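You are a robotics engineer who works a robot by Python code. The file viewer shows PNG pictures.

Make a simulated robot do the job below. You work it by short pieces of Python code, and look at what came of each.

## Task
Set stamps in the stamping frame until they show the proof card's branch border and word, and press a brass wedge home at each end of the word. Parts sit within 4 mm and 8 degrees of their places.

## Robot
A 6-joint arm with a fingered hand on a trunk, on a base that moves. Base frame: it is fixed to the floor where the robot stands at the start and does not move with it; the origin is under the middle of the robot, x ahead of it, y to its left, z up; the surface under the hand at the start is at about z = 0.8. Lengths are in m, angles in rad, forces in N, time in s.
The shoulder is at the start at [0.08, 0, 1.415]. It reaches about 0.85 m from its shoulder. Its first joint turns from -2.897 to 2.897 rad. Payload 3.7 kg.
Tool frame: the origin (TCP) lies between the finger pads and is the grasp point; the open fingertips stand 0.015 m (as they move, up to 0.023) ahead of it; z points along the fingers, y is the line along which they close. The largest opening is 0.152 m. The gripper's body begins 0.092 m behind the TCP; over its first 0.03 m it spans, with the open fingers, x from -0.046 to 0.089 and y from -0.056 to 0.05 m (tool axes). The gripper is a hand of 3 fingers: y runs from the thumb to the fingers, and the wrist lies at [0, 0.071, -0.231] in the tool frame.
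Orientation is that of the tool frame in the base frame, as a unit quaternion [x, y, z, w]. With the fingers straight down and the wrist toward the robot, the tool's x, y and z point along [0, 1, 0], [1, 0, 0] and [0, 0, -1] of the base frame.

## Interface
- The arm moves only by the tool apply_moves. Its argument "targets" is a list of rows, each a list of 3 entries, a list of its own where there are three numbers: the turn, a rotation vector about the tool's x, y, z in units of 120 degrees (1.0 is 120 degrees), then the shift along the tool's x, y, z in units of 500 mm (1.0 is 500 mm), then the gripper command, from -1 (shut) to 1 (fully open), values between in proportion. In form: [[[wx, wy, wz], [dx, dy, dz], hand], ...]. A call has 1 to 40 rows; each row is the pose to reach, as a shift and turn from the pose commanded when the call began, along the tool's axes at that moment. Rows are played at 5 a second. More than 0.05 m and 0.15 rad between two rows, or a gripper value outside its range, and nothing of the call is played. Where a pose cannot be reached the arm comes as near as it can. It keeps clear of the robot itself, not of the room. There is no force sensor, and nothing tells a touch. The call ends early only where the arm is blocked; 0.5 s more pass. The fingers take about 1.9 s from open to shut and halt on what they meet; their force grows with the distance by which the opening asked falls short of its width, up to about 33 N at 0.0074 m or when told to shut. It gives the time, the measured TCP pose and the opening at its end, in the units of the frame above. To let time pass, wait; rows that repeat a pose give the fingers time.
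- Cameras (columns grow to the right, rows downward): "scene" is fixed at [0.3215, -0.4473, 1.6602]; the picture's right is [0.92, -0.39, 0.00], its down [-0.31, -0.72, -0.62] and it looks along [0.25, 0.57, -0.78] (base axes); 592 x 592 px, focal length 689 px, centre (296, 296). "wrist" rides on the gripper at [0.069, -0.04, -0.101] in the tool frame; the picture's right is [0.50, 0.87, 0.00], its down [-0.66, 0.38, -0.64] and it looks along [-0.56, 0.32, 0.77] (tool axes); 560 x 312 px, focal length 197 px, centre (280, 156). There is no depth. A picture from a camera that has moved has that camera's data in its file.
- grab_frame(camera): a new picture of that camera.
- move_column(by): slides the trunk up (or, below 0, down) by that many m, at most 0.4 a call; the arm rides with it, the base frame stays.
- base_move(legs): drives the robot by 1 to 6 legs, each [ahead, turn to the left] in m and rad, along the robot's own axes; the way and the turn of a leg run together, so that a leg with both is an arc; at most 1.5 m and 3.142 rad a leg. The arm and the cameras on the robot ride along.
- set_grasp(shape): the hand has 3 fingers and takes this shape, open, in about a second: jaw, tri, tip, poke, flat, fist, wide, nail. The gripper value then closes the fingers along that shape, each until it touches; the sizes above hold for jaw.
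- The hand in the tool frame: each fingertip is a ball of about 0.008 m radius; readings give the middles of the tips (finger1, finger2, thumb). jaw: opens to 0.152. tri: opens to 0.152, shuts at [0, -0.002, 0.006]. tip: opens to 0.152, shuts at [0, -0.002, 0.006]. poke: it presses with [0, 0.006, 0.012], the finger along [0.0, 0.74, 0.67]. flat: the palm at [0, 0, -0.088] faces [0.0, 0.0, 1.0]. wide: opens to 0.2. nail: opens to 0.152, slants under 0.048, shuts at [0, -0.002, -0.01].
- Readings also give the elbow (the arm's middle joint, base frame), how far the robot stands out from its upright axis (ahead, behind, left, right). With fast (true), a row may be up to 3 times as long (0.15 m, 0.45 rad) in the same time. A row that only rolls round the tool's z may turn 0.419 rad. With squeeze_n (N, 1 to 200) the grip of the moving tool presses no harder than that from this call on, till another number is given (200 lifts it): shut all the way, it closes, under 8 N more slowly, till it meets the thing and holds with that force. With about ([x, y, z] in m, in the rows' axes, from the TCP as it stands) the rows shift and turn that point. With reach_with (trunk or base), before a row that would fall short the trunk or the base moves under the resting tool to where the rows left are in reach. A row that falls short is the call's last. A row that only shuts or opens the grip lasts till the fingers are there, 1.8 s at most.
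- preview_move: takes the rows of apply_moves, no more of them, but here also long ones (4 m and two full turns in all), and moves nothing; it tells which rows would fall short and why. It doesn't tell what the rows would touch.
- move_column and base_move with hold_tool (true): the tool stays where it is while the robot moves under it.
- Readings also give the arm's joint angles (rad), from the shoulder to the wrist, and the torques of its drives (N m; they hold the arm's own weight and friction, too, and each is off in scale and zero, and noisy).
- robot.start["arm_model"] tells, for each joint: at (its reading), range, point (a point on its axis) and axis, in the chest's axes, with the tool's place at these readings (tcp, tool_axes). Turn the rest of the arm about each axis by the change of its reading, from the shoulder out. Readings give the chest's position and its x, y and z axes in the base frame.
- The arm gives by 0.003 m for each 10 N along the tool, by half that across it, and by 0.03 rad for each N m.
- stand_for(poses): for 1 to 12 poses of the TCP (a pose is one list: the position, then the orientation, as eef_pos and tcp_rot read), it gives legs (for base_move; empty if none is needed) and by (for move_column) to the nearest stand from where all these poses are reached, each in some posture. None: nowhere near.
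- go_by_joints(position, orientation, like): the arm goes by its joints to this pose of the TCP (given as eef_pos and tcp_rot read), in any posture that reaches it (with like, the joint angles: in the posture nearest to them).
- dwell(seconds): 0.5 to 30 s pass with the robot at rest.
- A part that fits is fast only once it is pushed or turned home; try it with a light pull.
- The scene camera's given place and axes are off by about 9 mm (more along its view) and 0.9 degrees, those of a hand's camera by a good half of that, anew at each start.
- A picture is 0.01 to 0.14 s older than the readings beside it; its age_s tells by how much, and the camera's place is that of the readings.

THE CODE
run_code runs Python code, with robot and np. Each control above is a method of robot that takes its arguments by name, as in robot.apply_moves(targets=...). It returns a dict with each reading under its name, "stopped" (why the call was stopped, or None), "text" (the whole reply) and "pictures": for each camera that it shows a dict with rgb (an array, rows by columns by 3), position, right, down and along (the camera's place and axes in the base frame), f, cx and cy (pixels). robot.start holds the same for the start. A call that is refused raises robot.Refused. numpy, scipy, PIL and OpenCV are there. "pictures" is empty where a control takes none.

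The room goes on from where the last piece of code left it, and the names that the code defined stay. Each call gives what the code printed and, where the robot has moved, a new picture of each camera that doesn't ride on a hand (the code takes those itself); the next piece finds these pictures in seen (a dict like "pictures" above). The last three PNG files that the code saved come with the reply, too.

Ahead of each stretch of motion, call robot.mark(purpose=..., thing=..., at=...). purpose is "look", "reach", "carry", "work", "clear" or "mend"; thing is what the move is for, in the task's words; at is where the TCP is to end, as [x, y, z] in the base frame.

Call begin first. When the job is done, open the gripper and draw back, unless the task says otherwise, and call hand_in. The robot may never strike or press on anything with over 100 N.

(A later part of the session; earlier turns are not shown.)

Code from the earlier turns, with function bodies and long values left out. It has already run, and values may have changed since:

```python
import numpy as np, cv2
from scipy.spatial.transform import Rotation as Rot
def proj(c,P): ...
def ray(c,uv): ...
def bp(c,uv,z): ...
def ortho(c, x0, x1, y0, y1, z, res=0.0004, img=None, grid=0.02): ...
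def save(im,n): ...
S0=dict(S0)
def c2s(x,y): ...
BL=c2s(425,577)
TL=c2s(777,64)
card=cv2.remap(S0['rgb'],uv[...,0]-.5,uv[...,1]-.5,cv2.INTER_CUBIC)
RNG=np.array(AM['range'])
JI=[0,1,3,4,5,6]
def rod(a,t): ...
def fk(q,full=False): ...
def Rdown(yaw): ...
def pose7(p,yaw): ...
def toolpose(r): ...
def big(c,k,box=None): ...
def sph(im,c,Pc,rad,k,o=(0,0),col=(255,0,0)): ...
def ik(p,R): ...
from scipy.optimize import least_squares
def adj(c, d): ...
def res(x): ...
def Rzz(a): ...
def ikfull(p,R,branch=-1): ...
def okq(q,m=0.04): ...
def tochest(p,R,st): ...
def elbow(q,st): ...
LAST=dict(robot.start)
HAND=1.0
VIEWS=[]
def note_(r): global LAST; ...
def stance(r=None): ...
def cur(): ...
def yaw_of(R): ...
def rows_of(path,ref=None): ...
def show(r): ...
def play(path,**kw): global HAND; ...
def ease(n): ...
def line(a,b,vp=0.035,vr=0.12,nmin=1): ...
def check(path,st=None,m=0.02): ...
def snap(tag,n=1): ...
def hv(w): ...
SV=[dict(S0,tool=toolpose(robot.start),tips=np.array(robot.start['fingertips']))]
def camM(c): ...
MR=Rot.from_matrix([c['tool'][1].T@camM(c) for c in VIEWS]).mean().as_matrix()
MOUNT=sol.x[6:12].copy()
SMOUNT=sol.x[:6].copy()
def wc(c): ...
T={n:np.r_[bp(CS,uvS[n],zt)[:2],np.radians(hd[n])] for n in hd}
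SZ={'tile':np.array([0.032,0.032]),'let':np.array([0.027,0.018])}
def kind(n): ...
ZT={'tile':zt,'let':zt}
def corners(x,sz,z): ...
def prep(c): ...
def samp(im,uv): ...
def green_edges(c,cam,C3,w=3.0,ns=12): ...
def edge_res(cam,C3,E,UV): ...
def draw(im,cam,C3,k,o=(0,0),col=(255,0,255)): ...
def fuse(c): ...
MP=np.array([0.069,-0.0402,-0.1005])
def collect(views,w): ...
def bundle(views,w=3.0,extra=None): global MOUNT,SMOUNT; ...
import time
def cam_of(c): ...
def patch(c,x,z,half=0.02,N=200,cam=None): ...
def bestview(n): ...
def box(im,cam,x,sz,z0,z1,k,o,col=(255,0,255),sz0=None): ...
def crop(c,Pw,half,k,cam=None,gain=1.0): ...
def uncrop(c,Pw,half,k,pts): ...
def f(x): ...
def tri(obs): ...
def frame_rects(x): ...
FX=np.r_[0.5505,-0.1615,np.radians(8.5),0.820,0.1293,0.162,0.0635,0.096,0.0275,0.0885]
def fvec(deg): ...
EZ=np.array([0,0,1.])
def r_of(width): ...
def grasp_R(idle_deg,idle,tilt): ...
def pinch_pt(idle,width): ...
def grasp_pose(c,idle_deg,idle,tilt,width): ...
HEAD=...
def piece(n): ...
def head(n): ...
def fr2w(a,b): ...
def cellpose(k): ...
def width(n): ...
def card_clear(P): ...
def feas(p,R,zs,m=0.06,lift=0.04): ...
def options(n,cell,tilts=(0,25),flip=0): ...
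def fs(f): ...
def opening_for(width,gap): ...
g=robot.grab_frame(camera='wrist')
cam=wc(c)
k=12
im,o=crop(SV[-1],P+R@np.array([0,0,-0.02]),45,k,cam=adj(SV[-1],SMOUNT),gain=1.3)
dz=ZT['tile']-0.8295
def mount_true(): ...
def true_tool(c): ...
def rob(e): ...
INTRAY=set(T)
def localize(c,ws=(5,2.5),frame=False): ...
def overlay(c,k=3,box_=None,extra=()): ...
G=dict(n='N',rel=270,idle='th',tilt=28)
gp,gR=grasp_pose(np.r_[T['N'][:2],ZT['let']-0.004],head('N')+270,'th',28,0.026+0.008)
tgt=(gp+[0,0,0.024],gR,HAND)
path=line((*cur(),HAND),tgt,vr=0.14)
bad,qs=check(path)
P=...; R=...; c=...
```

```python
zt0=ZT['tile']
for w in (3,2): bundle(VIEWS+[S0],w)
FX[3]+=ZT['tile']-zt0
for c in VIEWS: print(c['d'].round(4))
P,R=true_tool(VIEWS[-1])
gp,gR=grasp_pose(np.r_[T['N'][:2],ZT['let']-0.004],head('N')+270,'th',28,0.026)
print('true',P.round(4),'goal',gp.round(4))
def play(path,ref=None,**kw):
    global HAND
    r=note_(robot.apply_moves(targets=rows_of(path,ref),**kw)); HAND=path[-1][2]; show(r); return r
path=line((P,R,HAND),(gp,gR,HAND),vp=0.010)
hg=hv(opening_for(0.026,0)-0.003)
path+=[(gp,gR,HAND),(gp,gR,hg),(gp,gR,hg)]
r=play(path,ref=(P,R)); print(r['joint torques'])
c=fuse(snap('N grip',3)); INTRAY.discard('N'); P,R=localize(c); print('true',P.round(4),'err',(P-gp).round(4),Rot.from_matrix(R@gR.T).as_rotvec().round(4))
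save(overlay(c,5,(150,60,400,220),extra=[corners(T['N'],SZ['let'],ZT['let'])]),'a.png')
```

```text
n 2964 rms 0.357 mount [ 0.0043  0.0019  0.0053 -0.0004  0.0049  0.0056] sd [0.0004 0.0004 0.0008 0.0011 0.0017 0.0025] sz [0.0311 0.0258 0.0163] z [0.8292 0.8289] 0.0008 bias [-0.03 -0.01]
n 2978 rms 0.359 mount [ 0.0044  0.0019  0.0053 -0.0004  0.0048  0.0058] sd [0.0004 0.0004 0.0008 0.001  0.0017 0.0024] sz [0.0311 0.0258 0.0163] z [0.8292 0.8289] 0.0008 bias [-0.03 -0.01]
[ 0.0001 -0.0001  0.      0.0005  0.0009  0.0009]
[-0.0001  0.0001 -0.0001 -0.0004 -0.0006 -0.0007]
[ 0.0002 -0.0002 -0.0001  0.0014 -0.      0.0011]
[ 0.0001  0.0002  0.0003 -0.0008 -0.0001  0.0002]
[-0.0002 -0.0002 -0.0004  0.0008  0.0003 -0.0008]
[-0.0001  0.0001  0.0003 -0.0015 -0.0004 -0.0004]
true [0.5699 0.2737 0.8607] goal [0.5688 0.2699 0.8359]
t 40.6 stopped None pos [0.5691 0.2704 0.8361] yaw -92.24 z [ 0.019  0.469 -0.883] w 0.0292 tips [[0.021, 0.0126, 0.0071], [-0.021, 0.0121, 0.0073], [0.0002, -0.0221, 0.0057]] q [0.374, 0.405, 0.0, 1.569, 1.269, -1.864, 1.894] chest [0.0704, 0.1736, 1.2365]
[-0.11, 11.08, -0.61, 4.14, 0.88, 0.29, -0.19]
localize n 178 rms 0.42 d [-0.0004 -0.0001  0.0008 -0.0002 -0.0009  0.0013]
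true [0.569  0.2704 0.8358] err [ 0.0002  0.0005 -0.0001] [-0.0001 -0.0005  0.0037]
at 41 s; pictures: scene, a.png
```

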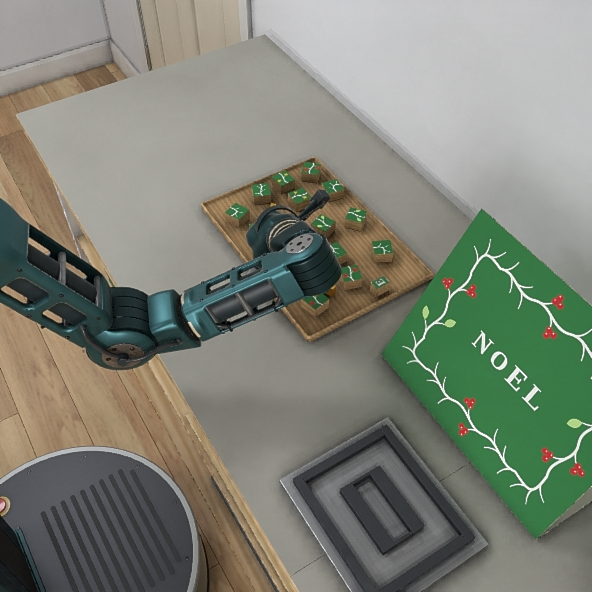

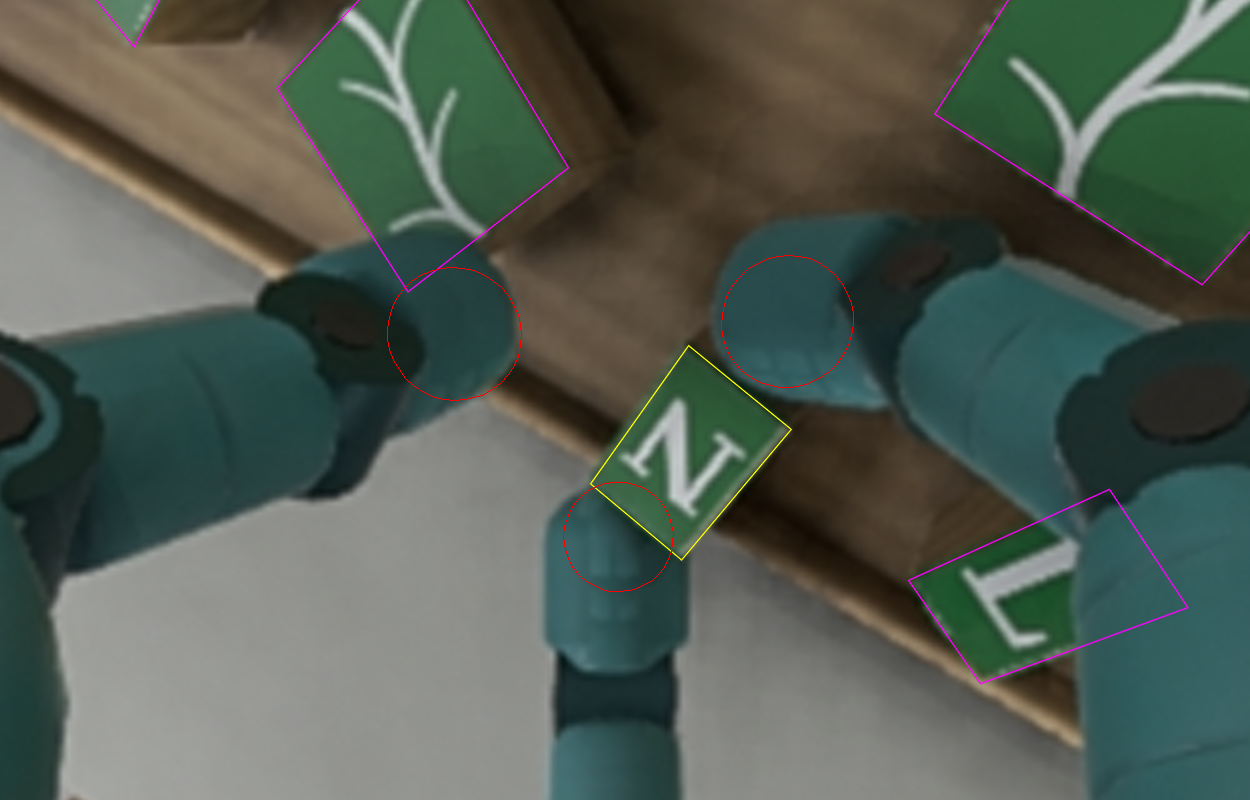

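```python
def fit_held(c,G,ws=(6,3,2),prior=True):
    """pose of the held stamp's top face in the tool frame; G['H']=(pos,rot) with columns up,left,normal"""
    mp,mr=mount_true(); cam=dict(position=mp,right=mr[:,0],down=mr[:,1],along=mr[:,2],f=c['f'],cx=c['cx'],cy=c['cy'])
    p0,R0_=G['H']; sz=SZ[kind(G['n'])]; loc=corners([0,0,0],sz,0); x=np.zeros(6); pv=G['pv']
    def pose(x):
        Rd=Rot.from_rotvec(R0_@x[3:]).as_matrix(); return pv+Rd@(p0-pv)+R0_@x[:3],Rd@R0_
    for w in ws:
        p_,R_=pose(x); e=green_edges(c,cam,p_+loc@R_.T,w,ns=20)
        E=np.array([a for a,_ in e]); UV=np.array([b for _,b in e])
        def f(x):
            p_,R_=pose(x); return np.r_[rob(edge_res(cam,p_+loc@R_.T,E,UV)/0.3),x[:2]/0.002,x[2]/0.0005,x[3:5]/0.03,x[5]/0.05]
        s=least_squares(f,x,x_scale=0.001); x=s.x
    print('held: edges',np.bincount(E,minlength=4),'shift mm',(x[:3]*1e3).round(2),'turn deg',np.degrees(x[3:]).round(2),'rms %.2f'%np.sqrt(np.mean(s.fun**2)))
    return pose(x)
def hold_from(G,P,R):
    n=G['n']; h=np.radians(head(n)); k=kind(n)
    G['H']=(R.T@(np.r_[piece(n)[:2],ZT[k]]-P),R.T@Rzz(h)); G['pv']=pinch_pt(G['idle'],width(n))
def held_corners(G,P,R,dz=0): 
    p_,R_=G['H']; return P+(p_+corners([0,0,0],SZ[kind(G['n'])],dz)@R_.T)@R.T
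hold_from(G,P,R); G['H']=fit_held(c,G)
robot.mark(purpose='carry',thing='stamp N',at=list(map(float,np.r_[cellpose('cN')[0],0.84])))
P0,R0c=cur(); r=play(line((P0,R0c,HAND),(P0+[0,0,0.04],R0c,HAND),vp=0.015))
c=fuse(snap('N lifted',3)); P,R=localize(c); H2=fit_held(c,G)
save(overlay(c,5,(150,60,400,220),extra=[held_corners(G,P,R)]),'a.png')
```

```text
held: edges [12  0  8  0] shift mm [-0.   -0.41 -0.09] turn deg [ 0.16  0.03 -0.17] rms 0.28
t 41.7 stopped None pos [0.5698 0.27   0.8761] yaw -92.24 z [ 0.019  0.469 -0.883] w 0.0282 tips [[0.0202, 0.0123, 0.0054], [-0.0193, 0.0127, 0.0062], [-0.0004, -0.0223, 0.0055]] q [0.374, 0.443, 0.0, 1.662, 1.309, -1.901, 2.026] chest [0.0704, 0.1736, 1.2365]
localize n 233 rms 0.35 d [ 0.0002 -0.0003  0.0011 -0.0002  0.      0.0012]
held: edges [15  0 15  0] shift mm [ 0.   -0.32 -0.59] turn deg [ 1.39 -0.01  0.25] rms 0.42
at 42 s; pictures: scene, a.png
```

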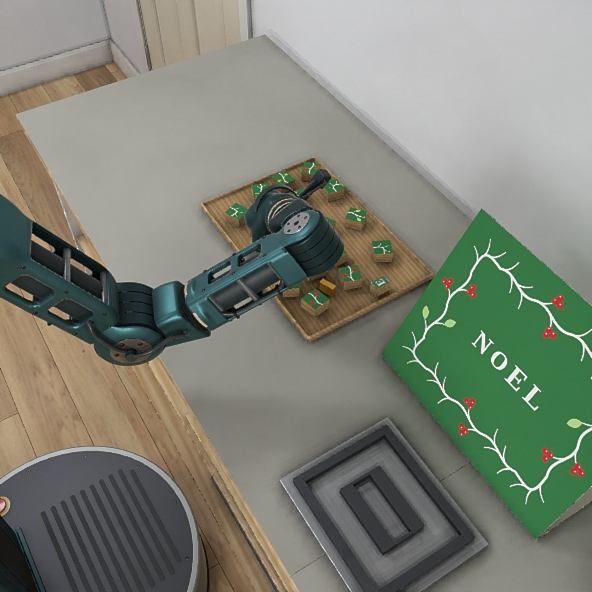

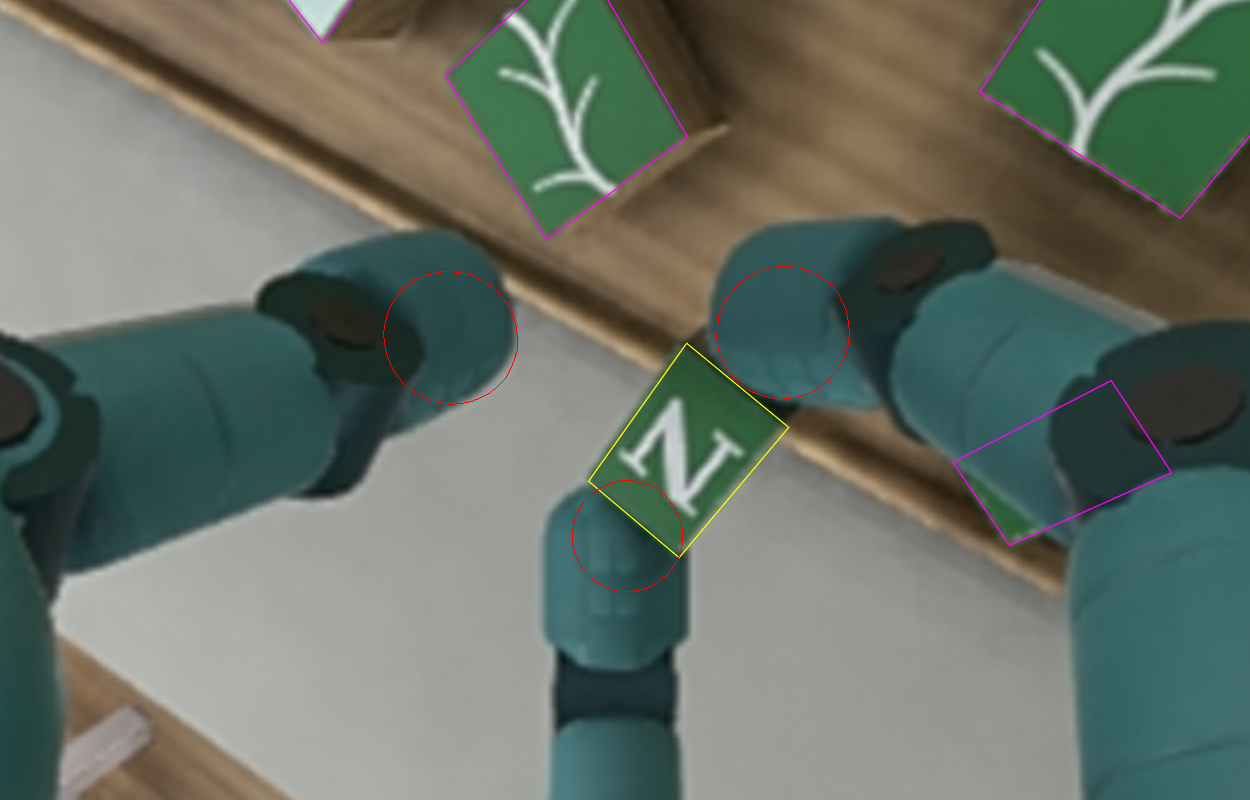

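```python
from scipy.ndimage import gaussian_filter1d
def green_edges(c,cam,C3,w=3.0,ns=12,teal_ok=False):
    prep(c); out=[]; H,W=c['g'].shape
    if 'f3' not in c:
        f=c['rgb'].astype(float); c['f3']=[f[...,i] for i in range(3)]; c['gm']=np.minimum(f[...,1]-f[...,0],1.3*(f[...,1]-f[...,2]))
    if ((C3-cam['position'])@cam['along']).min()<0.03: return out
    q=proj(cam,C3); cen=q.mean(0); s=np.arange(-w,w+.01,0.25); s2=np.arange(-2,2.01,0.25)
    for e in range(4):
        a,b=q[e],q[(e+1)%4]; L=np.linalg.norm(b-a); t=(b-a)/L; n=np.array([t[1],-t[0]])
        if n@((a+b)/2-cen)<0: n=-n
        m=min(0.3,max(0.08,2.0/L))
        for f in np.linspace(m,1-m,int(np.clip(L/1.5,3,ns))):
            uv=a+(b-a)*f+s[:,None]*n
            if uv[:,0].min()<2 or uv[:,1].min()<2 or uv[:,0].max()>W-2 or uv[:,1].max()>H-2: continue
            if not teal_ok and samp(c['teal'],uv).max()>0.1: continue
            g=np.maximum(samp(c['gm'],uv),0); dg=-(g[4:]-g[:-4]); p0=uv[np.argmax(dg)+2]
            for it in range(2):
                uv2=p0+s2[:,None]*n; col=np.stack([samp(ch,uv2) for ch in c['f3']],1)
                ci,co=col[:2].mean(0),col[-2:].mean(0)
                gi=min(ci[1]-ci[0],1.3*(ci[1]-ci[2])); go=min(co[1]-co[0],1.3*(co[1]-co[2]))
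                good=gi>25 and go<14 and ci[0]<0.68*ci[1]
                if not good: break
                ch=col-col.mean(1,keepdims=True)*0.8; di=ch[:2].mean(0); do=ch[-2:].mean(0)
                frac=np.clip((ch-do)@(di-do)/((di-do)@(di-do)),-0.1,1.1); p0=p0+(-2+np.trapezoid(frac,s2))*n
            if good: out.append((e,p0))
    return out
def fit_held(c,G,ws=(5,3,1.5)):
    mp,mr=mount_true(); cam=dict(position=mp,right=mr[:,0],down=mr[:,1],along=mr[:,2],f=c['f'],cx=c['cx'],cy=c['cy'])
    p0,R0_=G['H']; sz=SZ[kind(G['n'])]; loc=corners([0,0,0],sz,0); x=np.zeros(6); pv=G['pv']
    def pose(x):
        Rd=Rot.from_rotvec(R0_@x[3:]).as_matrix(); return pv+Rd@(p0-pv)+R0_@x[:3],Rd@R0_
    for w in ws:
        p_,R_=pose(x); e=green_edges(c,cam,p_+loc@R_.T,w,ns=24,teal_ok=True)
        E=np.array([a for a,_ in e]); UV=np.array([b for _,b in e])
        def f(x):
            p_,R_=pose(x); return np.r_[rob(edge_res(cam,p_+loc@R_.T,E,UV)/0.3),x[:2]/0.002,x[2]/0.0004,x[3:5]/0.02,x[5]/0.05]
        s=least_squares(f,x,x_scale=0.001); x=s.x
    print('held: edges',np.bincount(E,minlength=4),'shift mm',(x[:3]*1e3).round(2),'turn deg',np.degrees(x[3:]).round(2),'rms %.2f'%np.sqrt(np.mean(s.fun**2)))
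    return pose(x)
for c_ in VIEWS[-2:]: fit_held(c_,G)
def fkw(q,st):
    p,R=fk(q); Rb=Rzz(st[2]); return Rb@p+np.array([st[0],st[1],st[3]]),Rb@R
KEY=np.array([[0.03,0.017,0.006],[-0.03,0.017,0.006],[0,-0.034,0.006],[0.075,-0.043,-0.11],[0,0,-0.11],[0,0.071,-0.231],[0,0,0.025],[0.055,0.032,-0.04],[-0.055,0.032,-0.04],[0,-0.064,-0.04]])
KRAD=np.array([0.01,0.01,0.01,0.025,0.06,0.06,0.02,0.012,0.012,0.012])
def clear_of(q,st):
    p,R=fkw(q,st); K=p+KEY@R.T
    return min(card_clear(k)-r_ for k,r_ in zip(K,KRAD)),(K[:,2]-KRAD).min(),elbow(q,st)[2]
def transfer(qa,qb,st,N=30):
    best=None; s=np.linspace(0,1,N)
    za=min(clear_of(qa,st)[1],clear_of(qb,st)[1])
    def mk(o):
        Q=qa+(qb-qa)*s[:,None]; b=np.sin(np.pi*s); Q[:,1]+=o[0]*b; Q[:,3]+=o[1]*b; Q[:,5]+=o[2]*b; return Q
    def f(o):
        Q=mk(o); C=np.array([clear_of(q,st) for q in Q])
        lim=np.maximum(0,np.maximum(RNG[JI,0]+0.05-Q[:,JI],Q[:,JI]-RNG[JI,1]+0.05)).sum(1)
        return np.r_[o*0.3,60*np.maximum(0,0.04-C[:,0]),100*np.maximum(0,za+0.008*np.sin(np.pi*s)-C[:,1]),60*np.maximum(0,0.905-C[:,2]),20*lim,10*np.maximum(0,0.55-Q[:,3])]
    r=least_squares(f,np.zeros(3),diff_step=None,x_scale=0.1,max_nfev=30)
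    return mk(r.x)
def vert(p,R,z0,z1,st):
    return [ikfull(*tochest(p+z*EZ,R,st)) for z in np.linspace(z0,z1,6)]
def plan(A,B,up=0.03,down=0.02,h0=None,h1=None,vp=0.046,vr=0.138,vup=0.018,vdown=0.014,hspan=(0.25,0.85)):
    """A -> straight up -> joint-space sweep -> straight down -> B, corners rounded"""
    st=stance(); h0=HAND if h0 is None else h0; h1=h0 if h1 is None else h1
    Q1=vert(*A,0,up,st); Q3=vert(*B,down,0,st)
    assert all(q is not None for q in Q1+Q3),'out of reach'
    Q2=transfer(Q1[-1],Q3[0],st); Q=np.array(Q1+list(Q2[1:-1])+Q3)
    PR=[fkw(q,st) for q in Q]; dt=[]
    for i in range(len(Q)-1):
        v=vup if i<5 else vdown if i>=len(Q)-6 else vp
        dt.append(1e-6+max(np.linalg.norm(PR[i+1][0]-PR[i][0])/v,Rot.from_matrix(PR[i][1].T@PR[i+1][1]).magnitude()/vr,np.abs(Q[i+1]-Q[i]).max()/(1.6*vr)))
    t=np.r_[0,np.cumsum(dt)]; pad=1.0; n=int(np.ceil(t[-1]+2*pad)); t=t*(n-2*pad)/t[-1]+pad
    tt=np.arange(0,n+0.001,0.05); Qt=np.stack([np.interp(tt,t,Q[:,j]) for j in range(7)],1)
    Qt=gaussian_filter1d(Qt,0.55/0.05,axis=0,mode='nearest')[20::20]
    path=[(*fkw(q,st),h0+(h1-h0)*np.clip(((i+1)/n-hspan[0])/(hspan[1]-hspan[0]),0,1)) for i,q in enumerate(Qt)]
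    path[-1]=(B[0],B[1],h1)
    C=np.array([clear_of(q,st) for q in Qt]); bad=[i for i,q in enumerate(Qt) if not okq(q,0.02)]
    print('plan rows',n,'card %.3f'%C[:,0].min(),'low(mid) %.3f'%C[min(3,n//2):max(n-3,n//2+1),1].min(),'elbow %.3f'%C[:,2].min(),'bad',bad,'qend',Qt[-1].round(2))
    return path,bad
def place_pose(G,xy,hd_,ztop):
    p_,R_=G['H']; R=Rzz(np.radians(hd_))@R_.T
    return np.r_[xy,ztop]-R@p_,R
G['H']=fit_held(VIEWS[-1],G)
ZFT=FX[3]+0.012     # expected top of a seated stamp
xy,hd_=cellpose('cN'); Bp,BR=place_pose(G,xy,hd_,ZFT)
path,bad=plan(cur(),(Bp+0.035*EZ,BR),up=0.005,down=0.01)
for p,R,h in path[::3]: print(p.round(3),R[:,2].round(2))
print(robot.preview_move(targets=rows_of(path[:40]))['text'])
```

```text
held: edges [21 17 22 15] shift mm [-0.18  0.04  0.39] turn deg [-0.56  0.65 -0.55] rms 0.67
held: edges [22 17 20 15] shift mm [ 0.17 -0.4  -0.33] turn deg [ 0.64 -0.49  0.52] rms 0.52
held: edges [22 17 20 15] shift mm [ 0.17 -0.4  -0.33] turn deg [ 0.64 -0.49  0.52] rms 0.52
plan rows 36 card -0.016 low(mid) 0.834 elbow 0.936 bad [] qend [ 0.57  0.4   0.    1.72 -0.96 -1.35 -2.3 ]
[0.572 0.268 0.878] [ 0.03  0.46 -0.89]
[0.634 0.223 0.878] [ 0.26  0.3  -0.92]
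[0.694 0.17  0.892] [ 0.49  0.13 -0.86]
[0.74  0.123 0.915] [ 0.66  0.02 -0.75]
[0.768 0.084 0.937] [ 0.77 -0.02 -0.63]
[0.78  0.053 0.95 ] [ 0.83  0.   -0.56]
[0.775 0.027 0.947] [ 0.83  0.04 -0.55]
[0.755 0.001 0.931] [ 0.78  0.06 -0.62]
[ 0.72  -0.029  0.908] [ 0.68  0.03 -0.74]
[ 0.673 -0.065  0.887] [ 0.52 -0.09 -0.85]
[ 0.616 -0.104  0.876] [ 0.32 -0.26 -0.91]
[ 0.556 -0.139  0.881] [ 0.09 -0.45 -0.89]
would fall short: row 30 (row 30: joint 5 at its end (1 is at the shoulder); short by 0.02 m and 5.48 rad; another posture of the arm reaches the last pose; with reach_with the robot looks for a place from which the rows are in reach)
fingertips at the last pose, as now bent (base frame): [[0.525, -0.14, 0.864], [0.564, -0.134, 0.863], [0.549, -0.167, 0.88]]
at 42 s; pictures: scene
```

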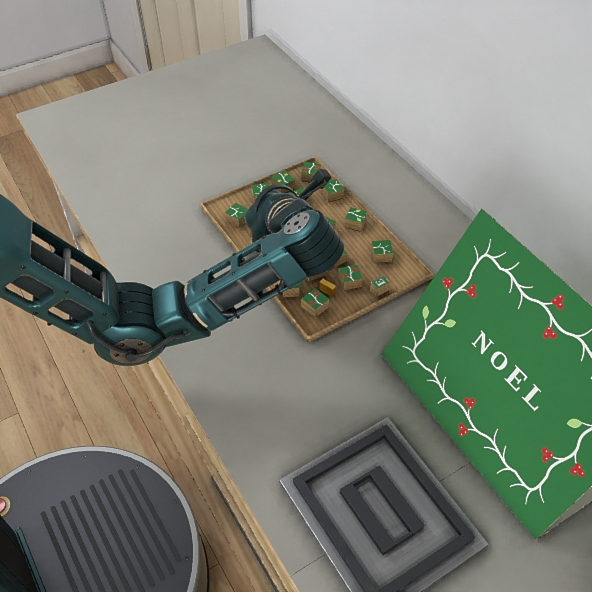

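```python
def rows_of(path,ref=None):
    p0,R0_=ref or cur(); rows=[]; prev=np.zeros(3)
    for p,R,h in path:
        w=Rot.from_matrix(R0_.T@R).as_rotvec(); a=np.linalg.norm(w)
        if a>1e-6:
            w2=w*(a-2*np.pi)/a
            if np.linalg.norm(w2-prev)<np.linalg.norm(w-prev): w=w2
        prev=w; d=R0_.T@(np.asarray(p)-p0)/0.5
        rows.append([[float(v) for v in w/np.radians(120)],[float(v) for v in d],float(h)])
    return rows
# card corners again with the corrected scene camera
CSn=adj(S0,SMOUNT); zTab=0.80
pBL=bp(CSn,BL,zTab); pBR=bp(CSn,c2s(967,1225),zTab); cardX=pBR-pBL; cardW=np.linalg.norm(cardX); cardX/=cardW
d=ray(CSn,TL); pTL=CSn['position']+((pBL-CSn['position'])@cardX)/(d@cardX)*d; cardY=pTL-pBL; cardH=np.linalg.norm(cardY); cardY/=cardH
cardN=np.cross(cardX,cardY); cardN*=-np.sign(cardN[0]); cardP=pBL; print(pBL,pBR,pTL,cardN)
def card_clear(P):
    d=P-cardP; q=np.array([abs(d@cardX-cardW/2)-cardW/2,d@cardY-cardH,d@cardN])
    return np.linalg.norm(np.maximum(q,0))+min(q.max(),0)
def transfer(qa,qb,st,N=26):
    s=np.linspace(0,1,N); b=np.sin(np.pi*s); b2=np.sin(2*np.pi*s)
    za=min(clear_of(qa,st)[1],clear_of(qb,st)[1],0.86)
    def mk(o):
        Q=qa+(qb-qa)*s[:,None]; Q[:,1]+=o[0]*b+o[4]*b2; Q[:,3]+=o[1]*b+o[5]*b2; Q[:,5]+=o[2]*b; Q[:,0]+=o[3]*b+o[6]*b2; return Q
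    def f(o):
        Q=mk(o); C=np.array([clear_of(q,st) for q in Q])
        lim=np.maximum(0,np.maximum(RNG[JI,0]+0.06-Q[:,JI],Q[:,JI]-RNG[JI,1]+0.06)).sum(1)
        return np.r_[o*np.array([.3,.3,.3,.3,.6,.6,.6]),60*np.maximum(0,0.04-C[:,0]),100*np.maximum(0,za+0.012*b-C[:,1]),60*np.maximum(0,0.905-C[:,2]),20*lim,10*np.maximum(0,0.55-Q[:,3])]
    best=None
    for o0 in (np.zeros(7),np.array([0.1,0.2,-0.3,-0.3,0,0,0])):
        r=least_squares(f,o0,x_scale=0.1,max_nfev=25)
        if best is None or r.cost<best.cost: best=r
        if best.cost<0.01: break
    return mk(best.x)
path,bad=plan(cur(),(Bp+0.035*EZ,BR),up=0.01,down=0.01)
for p,R,h in path[::3]: print(p.round(3),R[:,2].round(2))
rw=np.array([r_[0] for r_ in rows_of(path)])*np.radians(120); print('max rotvec step',np.linalg.norm(np.diff(rw,axis=0),axis=1).max())
print(robot.preview_move(targets=rows_of(path[:40]))['text'])
c=VIEWS[-1]; P,R=true_tool(c); C=held_corners(G,P,R); im,o=crop(c,C.mean(0),32,14,gain=1.4); draw(im,wc(c),C,14,o)
for e,p_ in green_edges(c,wc(c),C,1.5,24,True): cv2.circle(im,tuple(np.round((p_-o)*14).astype(int)),2,(255,255,0),-1)
save(im,'a.png')
```

```text
[0.66410912 0.05711054 0.8       ] [ 0.7098812  -0.27207545  0.8       ] [0.79973215 0.07596841 1.03691212] [-0.85754329 -0.11923819  0.50040159]
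plan rows 41 card 0.040 low(mid) 0.844 elbow 0.927 bad [] qend [ 0.57  0.4   0.    1.72 -0.96 -1.35 -2.3 ]
[0.571 0.27  0.879] [ 0.02  0.47 -0.88]
[0.619 0.248 0.889] [ 0.27  0.34 -0.9 ]
[0.672 0.219 0.909] [ 0.55  0.19 -0.82]
[0.711 0.189 0.941] [ 0.76  0.06 -0.64]
[0.733 0.163 0.979] [ 0.9  -0.01 -0.43]
[0.737 0.14  1.014] [ 0.97 -0.02 -0.23]
[0.728 0.119 1.036] [ 1.    0.01 -0.09]
[0.712 0.098 1.039] [ 1.    0.06 -0.07]
[0.695 0.069 1.022] [ 0.98  0.07 -0.18]
[0.677 0.031 0.988] [ 0.93  0.03 -0.37]
[ 0.653 -0.014  0.948] [ 0.8  -0.08 -0.59]
[ 0.621 -0.063  0.912] [ 0.59 -0.22 -0.78]
[ 0.581 -0.111  0.89 ] [ 0.3  -0.37 -0.88]
[ 0.548 -0.143  0.877] [ 0.07 -0.48 -0.88]
max rotvec step 0.22413540821428132
every row is in reach
fingertips at the last pose, as now bent (base frame): [[0.525, -0.139, 0.866], [0.565, -0.133, 0.866], [0.549, -0.167, 0.883]]
at 42 s; pictures: scene, a.png
```

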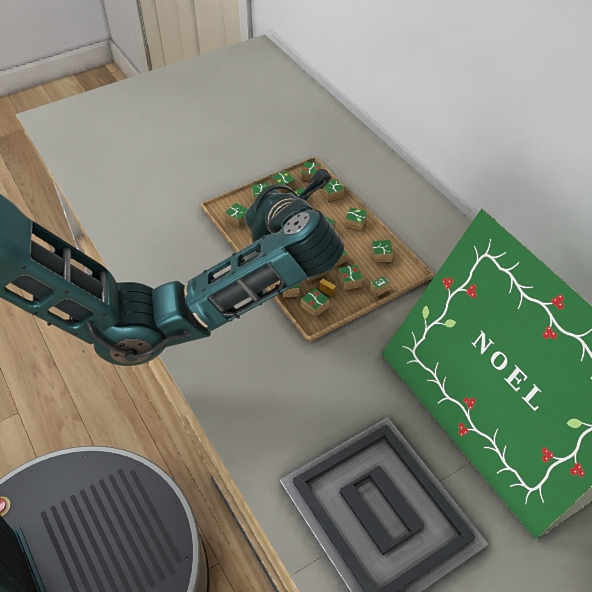

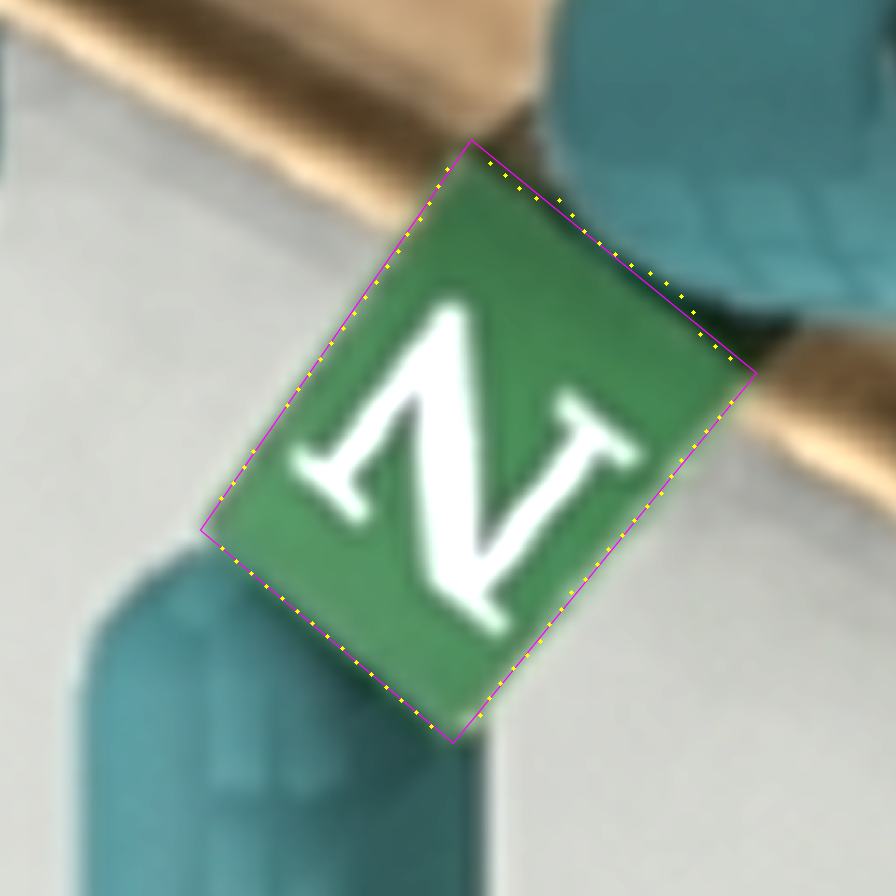

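```python
_ge=green_edges
def green_edges2(c,cam,C3,w,ns):
    a=_ge(c,cam,C3,w,ns,True); b=_ge(c,cam,C3,w,ns,False); cen=C3.mean(0); away=[]
    for e in range(4):
        m=(C3[e]+C3[(e+1)%4])/2; away.append((m-cen)@(cam['position']-m)<0)
    return [x for x in a if away[x[0]]]+[x for x in b if not away[x[0]]]
def fit_held(c,G,ws=(5,3,1.5)):
    mp,mr=mount_true(); cam=dict(position=mp,right=mr[:,0],down=mr[:,1],along=mr[:,2],f=c['f'],cx=c['cx'],cy=c['cy'])
    p0,R0_=G['H']; sz=SZ[kind(G['n'])]; loc=corners([0,0,0],sz,0); x=np.zeros(6); pv=G['pv']
    def pose(x):
        Rd=Rot.from_rotvec(R0_@x[3:]).as_matrix(); return pv+Rd@(p0-pv)+R0_@x[:3],Rd@R0_
    for w in ws:
        p_,R_=pose(x); e=green_edges2(c,cam,p_+loc@R_.T,w,24)
        E=np.array([a for a,_ in e]); UV=np.array([b for _,b in e])
        def f(x):
            p_,R_=pose(x); return np.r_[rob(edge_res(cam,p_+loc@R_.T,E,UV)/0.3),x[:2]/0.002,x[2]/0.0003,x[3:5]/0.015,x[5]/0.05]
        s=least_squares(f,x,x_scale=0.001); x=s.x
    print('held: edges',np.bincount(E,minlength=4),'shift mm',(x[:3]*1e3).round(2),'turn deg',np.degrees(x[3:]).round(2),'rms %.2f'%np.sqrt(np.mean(s.fun**2)))
    return pose(x)
hold_from(G,*true_tool(VIEWS[-2])); G['H']=fit_held(VIEWS[-2],G); G['H']=fit_held(VIEWS[-1],G)
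def clear_of(q,st):
    p,R,pts,_=fk(q,True); Rb=Rzz(st[2]); o=np.array([st[0],st[1],st[3]]); p=Rb@p+o; R=Rb@R; K=p+KEY@R.T
    d=K-cardP; qq=np.stack([np.abs(d@cardX-cardW/2)-cardW/2,d@cardY-cardH,d@cardN],1)
    cc=np.linalg.norm(np.maximum(qq,0),axis=1)+np.minimum(qq.max(1),0)-KRAD
    return cc.min(),(K[:,2]-KRAD).min(),pts[2][2]+st[3],np.arccos(np.clip(-R[2,2],-1,1)),*p
def transfer(qa,qb,st,N=24):
    s=np.linspace(0,1,N); b=np.sin(np.pi*s); Bs=np.stack([b,np.sin(2*np.pi*s),np.sin(3*np.pi*s)],1)
    za=min(clear_of(qa,st)[1],clear_of(qb,st)[1],0.86)
    def mk(o):
        Q=qa+(qb-qa)*s[:,None]; Q[:,[0,1,3,4,5]]+=Bs@o.reshape(3,5); return Q
    def f(o):
        Q=mk(o); C=np.array([clear_of(q,st) for q in Q])
        lim=np.maximum(0,np.maximum(RNG[JI,0]+0.06-Q[:,JI],Q[:,JI]-RNG[JI,1]+0.06)).sum(1)
        return np.r_[o*np.repeat([.3,.7,1.4],5),3*np.diff(C[:,4:],axis=0).ravel(),0.3*np.maximum(0,C[:,3]-0.45),60*np.maximum(0,0.045-C[:,0]),100*np.maximum(0,za+0.012*b-C[:,1]),60*np.maximum(0,0.905-C[:,2]),20*lim,10*np.maximum(0,0.55-Q[:,3])]
    o0=np.zeros(15)
    if abs(qa[6]-qb[6])>3: o0[0]=-0.4; o0[4]=-0.2
    r=least_squares(f,o0,x_scale=0.1,max_nfev=60)
    return mk(r.x)
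Bp,BR=place_pose(G,xy,hd_,ZFT); t0=time.time()
path,bad=plan(cur(),(Bp+0.035*EZ,BR),up=0.01,down=0.01); print(time.time()-t0)
for p,R,h in path[::3]: print(p.round(3),R[:,2].round(2))
rw=np.array([r_[0] for r_ in rows_of(path)])*np.radians(120); print('max rotvec step',np.linalg.norm(np.diff(rw,axis=0),axis=1).max())
print(robot.preview_move(targets=rows_of(path[:40]))['text'])
```

```text
held: edges [21  2 22 15] shift mm [-0.17 -0.39  0.23] turn deg [-0.26  0.33 -0.81] rms 0.59
held: edges [20  1 20 15] shift mm [ 0.2  -0.42 -0.32] turn deg [0.55 0.16 1.06] rms 0.43
plan rows 36 card 0.043 low(mid) 0.842 elbow 0.921 bad [] qend [ 0.57  0.4   0.    1.73 -0.94 -1.34 -2.3 ]
4.941912412643433
[0.571 0.27  0.879] [ 0.02  0.47 -0.88]
[0.619 0.255 0.887] [ 0.23  0.34 -0.91]
[0.675 0.237 0.897] [ 0.46  0.21 -0.86]
[0.717 0.219 0.904] [ 0.64  0.1  -0.76]
[0.736 0.202 0.902] [ 0.76  0.04 -0.65]
[0.734 0.185 0.898] [ 0.82  0.02 -0.58]
[0.712 0.166 0.897] [ 0.83  0.02 -0.55]
[0.674 0.138 0.902] [ 0.81  0.   -0.59]
[0.633 0.093 0.906] [ 0.73 -0.06 -0.68]
[0.603 0.028 0.9  ] [ 0.58 -0.17 -0.79]
[ 0.579 -0.051  0.89 ] [ 0.36 -0.31 -0.88]
[ 0.552 -0.133  0.882] [ 0.11 -0.45 -0.89]
max rotvec step 0.21569145217966154
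every row is in reach
fingertips at the last pose, as now bent (base frame): [[0.525, -0.14, 0.863], [0.565, -0.134, 0.863], [0.549, -0.167, 0.88]]
at 42 s; pictures: scene
```

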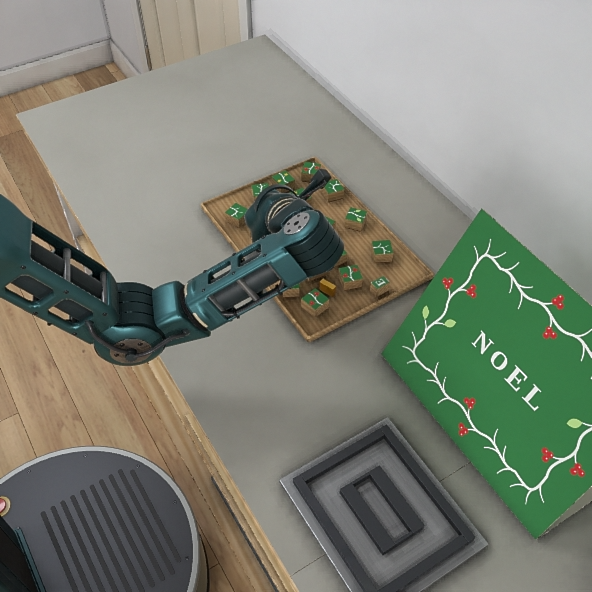

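```python
def run(path,ref=None):
    try: return play(path,ref)
    except robot.Refused as e:
        print('refused:',e); return None
r=run(path)
if r:
    c=fuse(snap('N over frame',3)); c['gone']={'N'}; c['d']=np.zeros(6); G['H']=fit_held(c,G); P,R=true_tool(c)
    print('err',(P-path[-1][0]).round(4),Rot.from_matrix(R@BR.T).as_rotvec().round(4))
    save(overlay(c,3,extra=[held_corners(G,P,R)]),'a.png'); save(big(c,3),'b.png')
```

```text
t 49.3 stopped None pos [ 0.5468 -0.144   0.8739] yaw 98.59 z [ 0.074 -0.471 -0.879] w 0.0292 tips [[0.02, 0.0106, 0.0064], [-0.0193, 0.0127, 0.0062], [-0.0004, -0.0223, 0.0055]] q [0.576, 0.391, 0.0, 1.738, -0.942, -1.344, -2.311] chest [0.0704, 0.1736, 1.2365]
held: edges [22  1 22 15] shift mm [-0.32  0.16  0.25] turn deg [-0.6   0.09  0.42] rms 0.54
err [-0.0012 -0.0001  0.    ] [-0.0045  0.0058  0.0033]
at 49 s; pictures: scene, a.png, b.png
```

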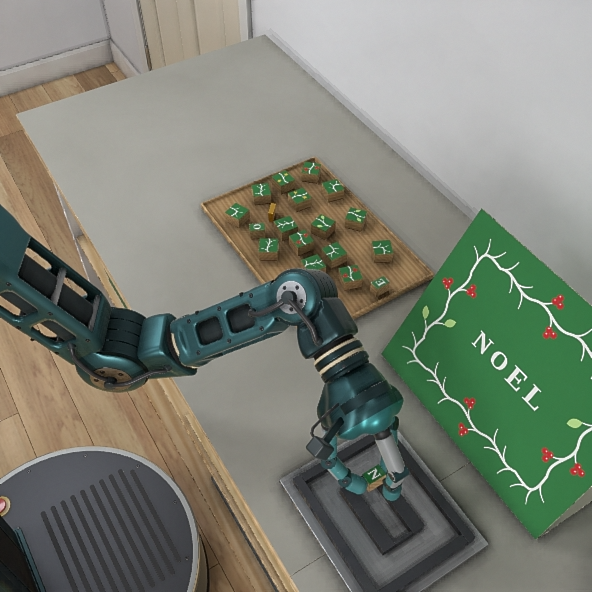

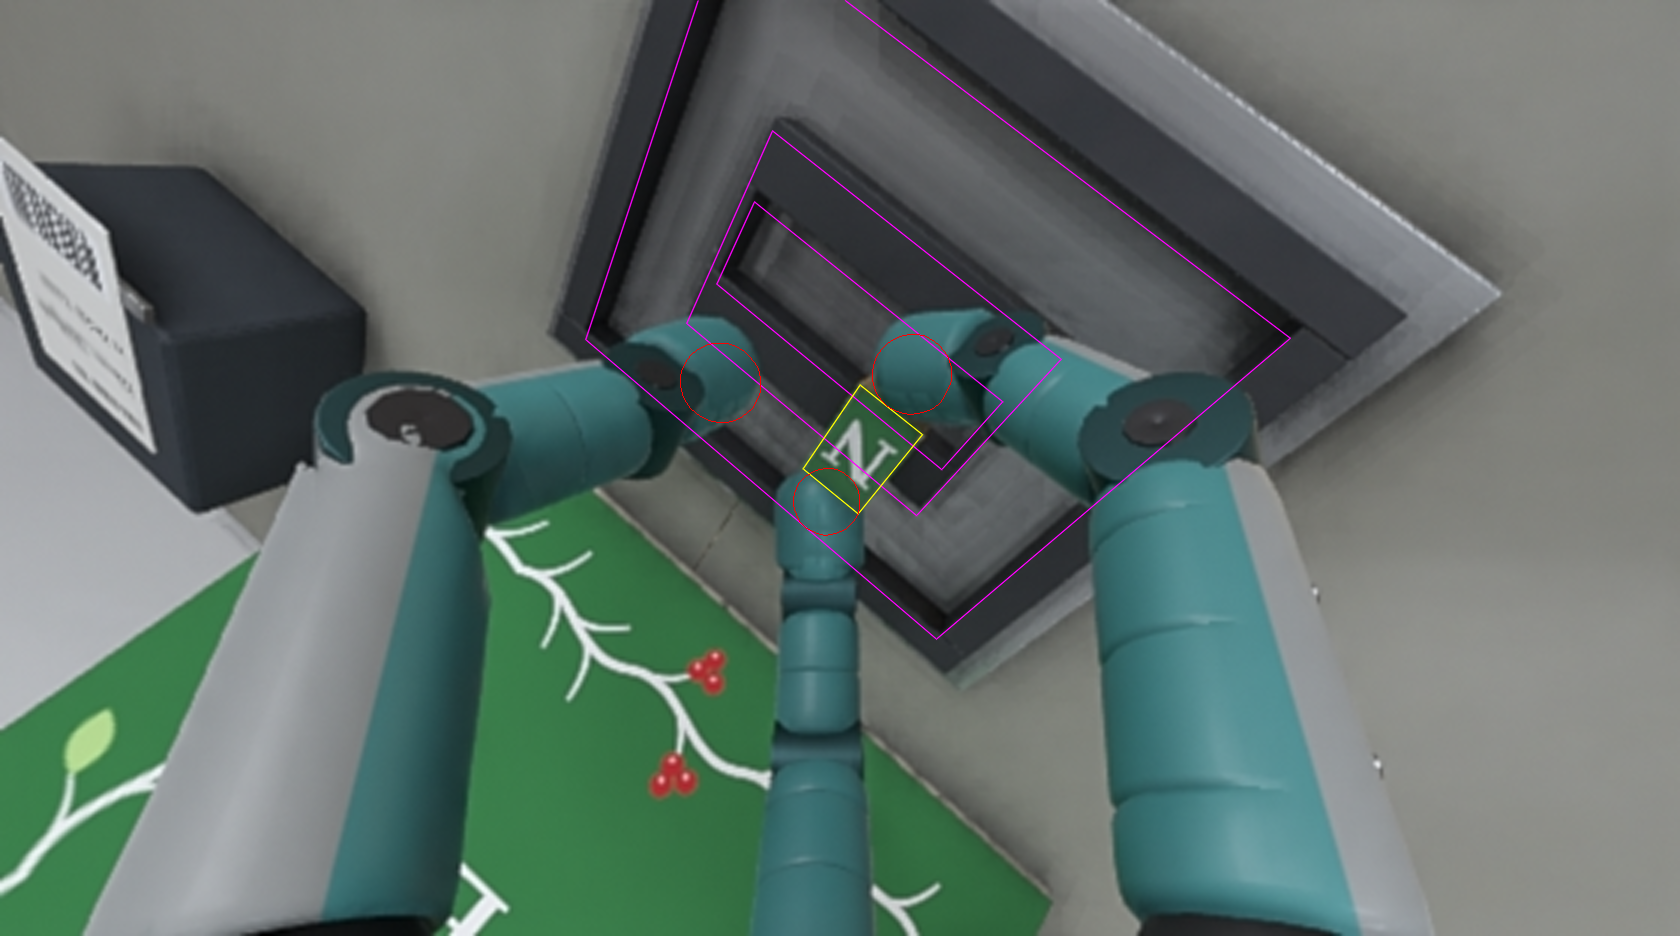

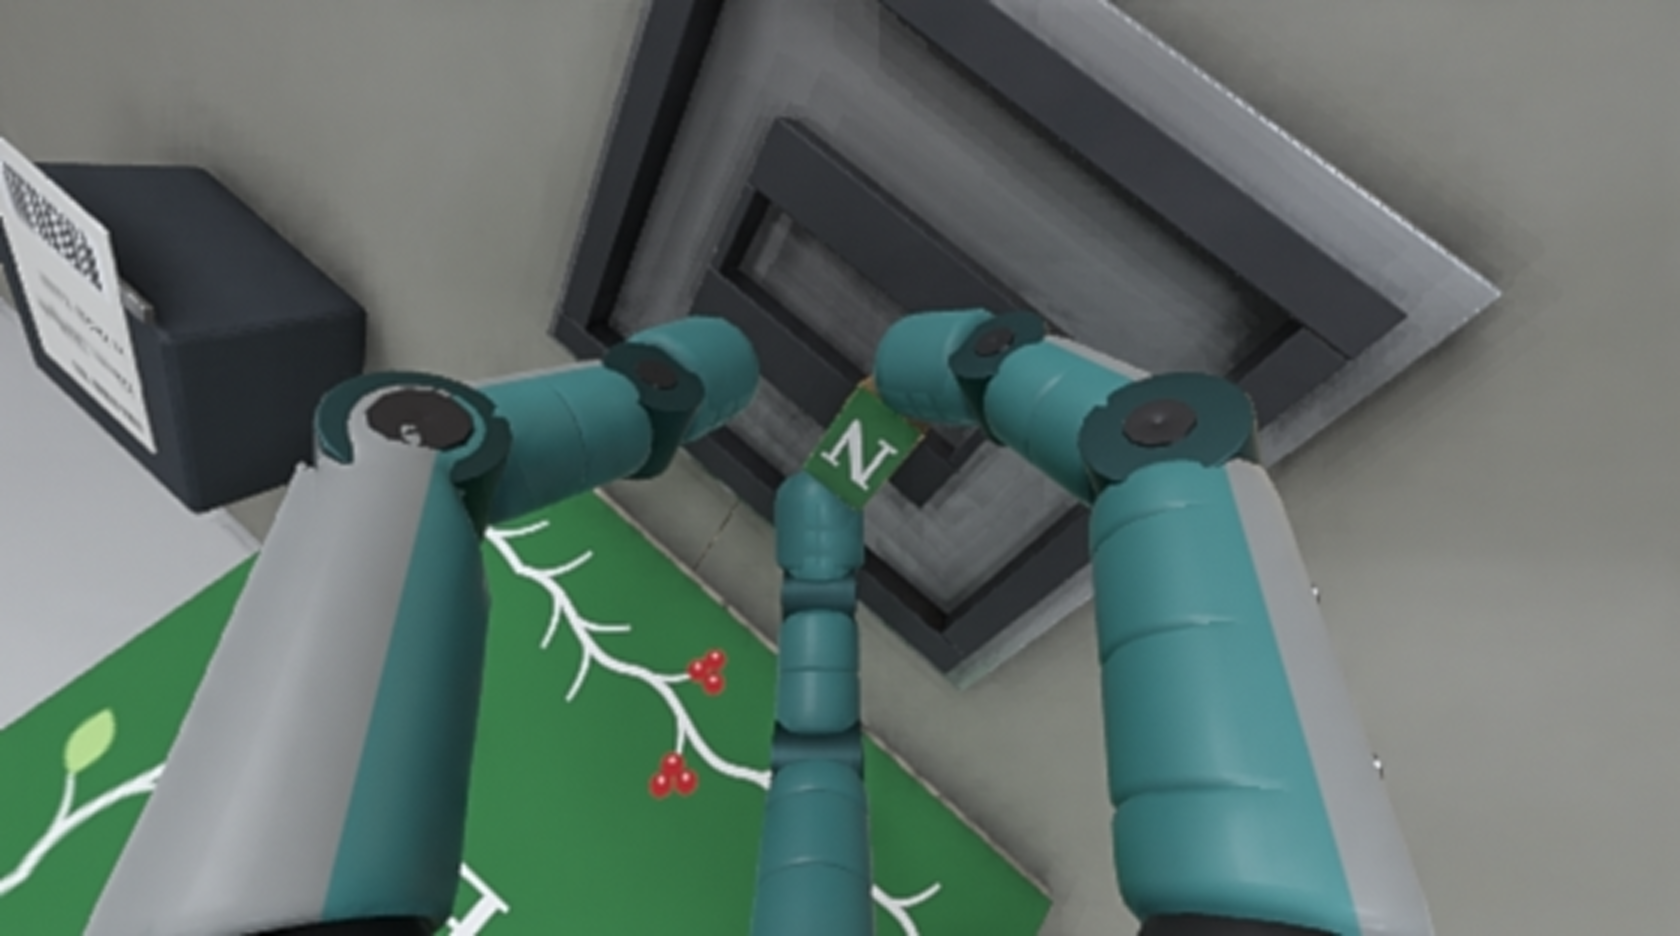

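```python
def frame_rects(x): return [corners(x[:3],x[4+2*i:6+2*i],x[3]) for i in range((len(x)-4)//2)]
FX=np.r_[FX[:10],0.153,0.186]
cN=VIEWS[-1]
# corner order: TL,BL,BR,TR
pick=[(0,1,(1300,325)),(0,0,(945,628)),(0,3,(590,332)),(1,2,(777,118)),(2,2,(752,185)),(2,3,(710,266)),(1,0,(922,505)),(2,0,(949,461)),(3,1,(1405,315)),(3,0,(945,672))]
def f(x):
    X=FX.copy(); X[:4]=x; C=frame_rects(X); return np.concatenate([proj(wc(cN),C[a][b])-(np.array(u)+.5)/3 for a,b,u in pick])
s=least_squares(f,FX[:4],x_scale=0.001); print(s.x,s.fun.round(1)); FX[:4]=s.x
PLACED={}   # name -> (x,y,heading rad), top at ZFT
def occl_mask(c,cam):
    """fingers, the held stamp and the placed stamps"""
    prep(c); f=c['rgb'].astype(float); sat=(f.max(-1)-f.min(-1))>14+0.04*f.mean(-1)
    m=cv2.morphologyEx(sat.astype(np.uint8),cv2.MORPH_OPEN,np.ones((2,2)))
    if not c.get('scene') and 'tips' in c:
        # the finger links, from the picture's lower half
        t=cv2.morphologyEx((c['teal']>0).astype(np.uint8),cv2.MORPH_CLOSE,np.ones((15,15))); m|=t
    for n,x in c.get('placed',{}).items():
        sz=SZ[kind(n)]+0.001; C=np.vstack([corners(x,sz,ZFT),corners(x,sz,FX[3])])
        if ((C-cam['position'])@cam['along']).min()>0.01: cv2.fillConvexPoly(m,cv2.convexHull(np.round(proj(cam,C)).astype(np.int32)),1)
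    return cv2.dilate(m,np.ones((3,3))).astype(float)
def rim_edges(c,cam,w=2.0,step=0.004):
    m=occl_mask(c,cam); H,W=m.shape; out=[]; s=np.arange(-w-1,w+1.01,0.25); lum=c['lum']
    for k,C in enumerate(frame_rects(FX)):
        for e in range(4):
            A,B=C[e],C[(e+1)%4]; L=np.linalg.norm(B-A); nn=np.cross(B-A,EZ)/L
            if nn@((A+B)/2-C.mean(0))<0: nn=-nn
            if k in(0,2): nn=-nn      # nn points away from the wall's top
            for f in np.linspace(0.003/L,1-0.003/L,int(L/step)):
                X=A+(B-A)*f
                if (X-cam['position'])@cam['along']<0.03: continue
                if k in(1,2) and e in(0,2) and abs((f-.5)*L)<0.016 and (c.get('scene') or np.linalg.norm(X-cam['position'])>0.25): continue
                u=proj(cam,X); t=proj(cam,X+(B-A)*0.01)-u; t/=np.linalg.norm(t); n=np.array([t[1],-t[0]])
                if n@(proj(cam,X+nn*0.001)-u)<0: n=-n
                side=(proj(cam,X-0.010*EZ)-u)@n     # px of wall face seen
                if -0.0<side<3.0: continue
                uv=u+s[:,None]*n
                if uv.min()<2 or uv[:,0].max()>W-2 or uv[:,1].max()>H-2 or samp(m,uv).max()>0.1: continue
                g=(samp(lum,uv)+samp(lum,uv+t)+samp(lum,uv-t))/3; dg=(g[4:]-g[:-4])*(-1 if side>0 else 1)
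                i=np.argmax(dg[2:-2])+2
                if dg[i]<6 or i in(2,len(dg)-3): continue
                lo,hi=max(0,i-3),min(len(dg),i+4); wt=np.maximum(dg[lo:hi]-0.5*dg[i],0); ii=(wt*np.arange(lo,hi)).sum()/wt.sum()
                out.append((k,e,u+(s[0]+0.25*(ii+2))*n))
    return out
def rim_res(cam,X,ob):
    C=frame_rects(X); K,E,UV=ob; A=np.array(C)[K,E]; B=np.array(C)[K,(E+1)%4]
    d=ray(cam,UV); n=np.cross(A-cam['position'],B-cam['position']); n/=np.linalg.norm(n,axis=1)[:,None]
    nr=np.hypot(n@cam['right'],n@cam['down'])
    return cam['f']*(d*n).sum(1)/nr
def pack(e): return (np.array([a[0] for a in e]),np.array([a[1] for a in e]),np.array([a[2] for a in e]))
def fit_frame(views,ws=(3,2,1.5),free=slice(0,12)):
    global FX
    for w in ws:
        obs=[pack(rim_edges(c,cam_of(c),w)) for c in views]; nf=len(FX[free])
        def f(x):
            X=FX.copy(); X[free]=x[:nf]; r=[]
            for i,(c,ob) in enumerate(zip(views,obs)):
                d=x[nf+6*i:nf+6*i+6]; base=SMOUNT if c.get('scene') else MOUNT
                far=c.get('scene') or c['tag'] in('start','A','B','C')
                cam=adj(c,base+(c['d']+d if far else d))
                r+=[rob(rim_res(cam,X,ob)/0.4)]+([d[:3]/0.0005,d[3:]/0.001] if far else [d[:3]/0.0005,d[3:]/0.0018])
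            return np.concatenate(r)
        s=least_squares(f,np.r_[FX[free],np.zeros(6*len(views))],x_scale=0.001); FX[free]=s.x[:nf]
        for i,c in enumerate(views):
            if not(c.get('scene') or c['tag'] in('start','A','B','C')): c['d']=s.x[nf+6*i:nf+6*i+6].copy()
    print('frame',FX.round(4),'deg %.2f'%np.degrees(FX[2]),'n',[len(o[0]) for o in obs],'rms %.2f'%np.sqrt(np.mean(s.fun**2)),s.x[nf:].reshape(-1,6).round(4))
    return obs
obs=fit_frame([cN,S0,VIEWS[0],VIEWS[2]])
im=np.clip(big(cN,5)*1.7,0,255).astype(np.uint8)
for C in frame_rects(FX): draw(im,wc(cN),C,5)
for p_ in obs[0][2]: cv2.circle(im,tuple(np.round(p_*5).astype(int)),2,(255,255,0),-1)
save(im[:1200,880:2520],'a.png')
save(np.clip(patch(cN,FX[:3],FX[3],0.06,1200)*2.0,0,255).astype(np.uint8),'b.png')
```

```text
[ 0.54729287 -0.16276831  0.14742715  0.81951746] [ 0.2 -0.7 -1.8  1.1 -1.4 -0.8 -0.6 -0.9  1.6  1.   2.8  2.  -0.7  0.4
 -1.2 -0.6  0.1 -0.7  0.4 -0.1]
frame [ 0.5458 -0.1629  0.1428  0.8216  0.1278  0.1608  0.0635  0.0953  0.0263
  0.0882  0.1521  0.1838] deg 8.18 n [204, 190, 248, 127] rms 0.34 [[ 0.0001 -0.0009 -0.0002  0.0019 -0.0005  0.0009]
 [ 0.0003 -0.      0.0005  0.0002  0.0004 -0.0002]
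 [ 0.0002  0.     -0.0005 -0.001  -0.0001 -0.0004]
 [-0.0001  0.     -0.0003 -0.0003  0.0006  0.0001]]
at 49 s; pictures: a.png, b.png
```

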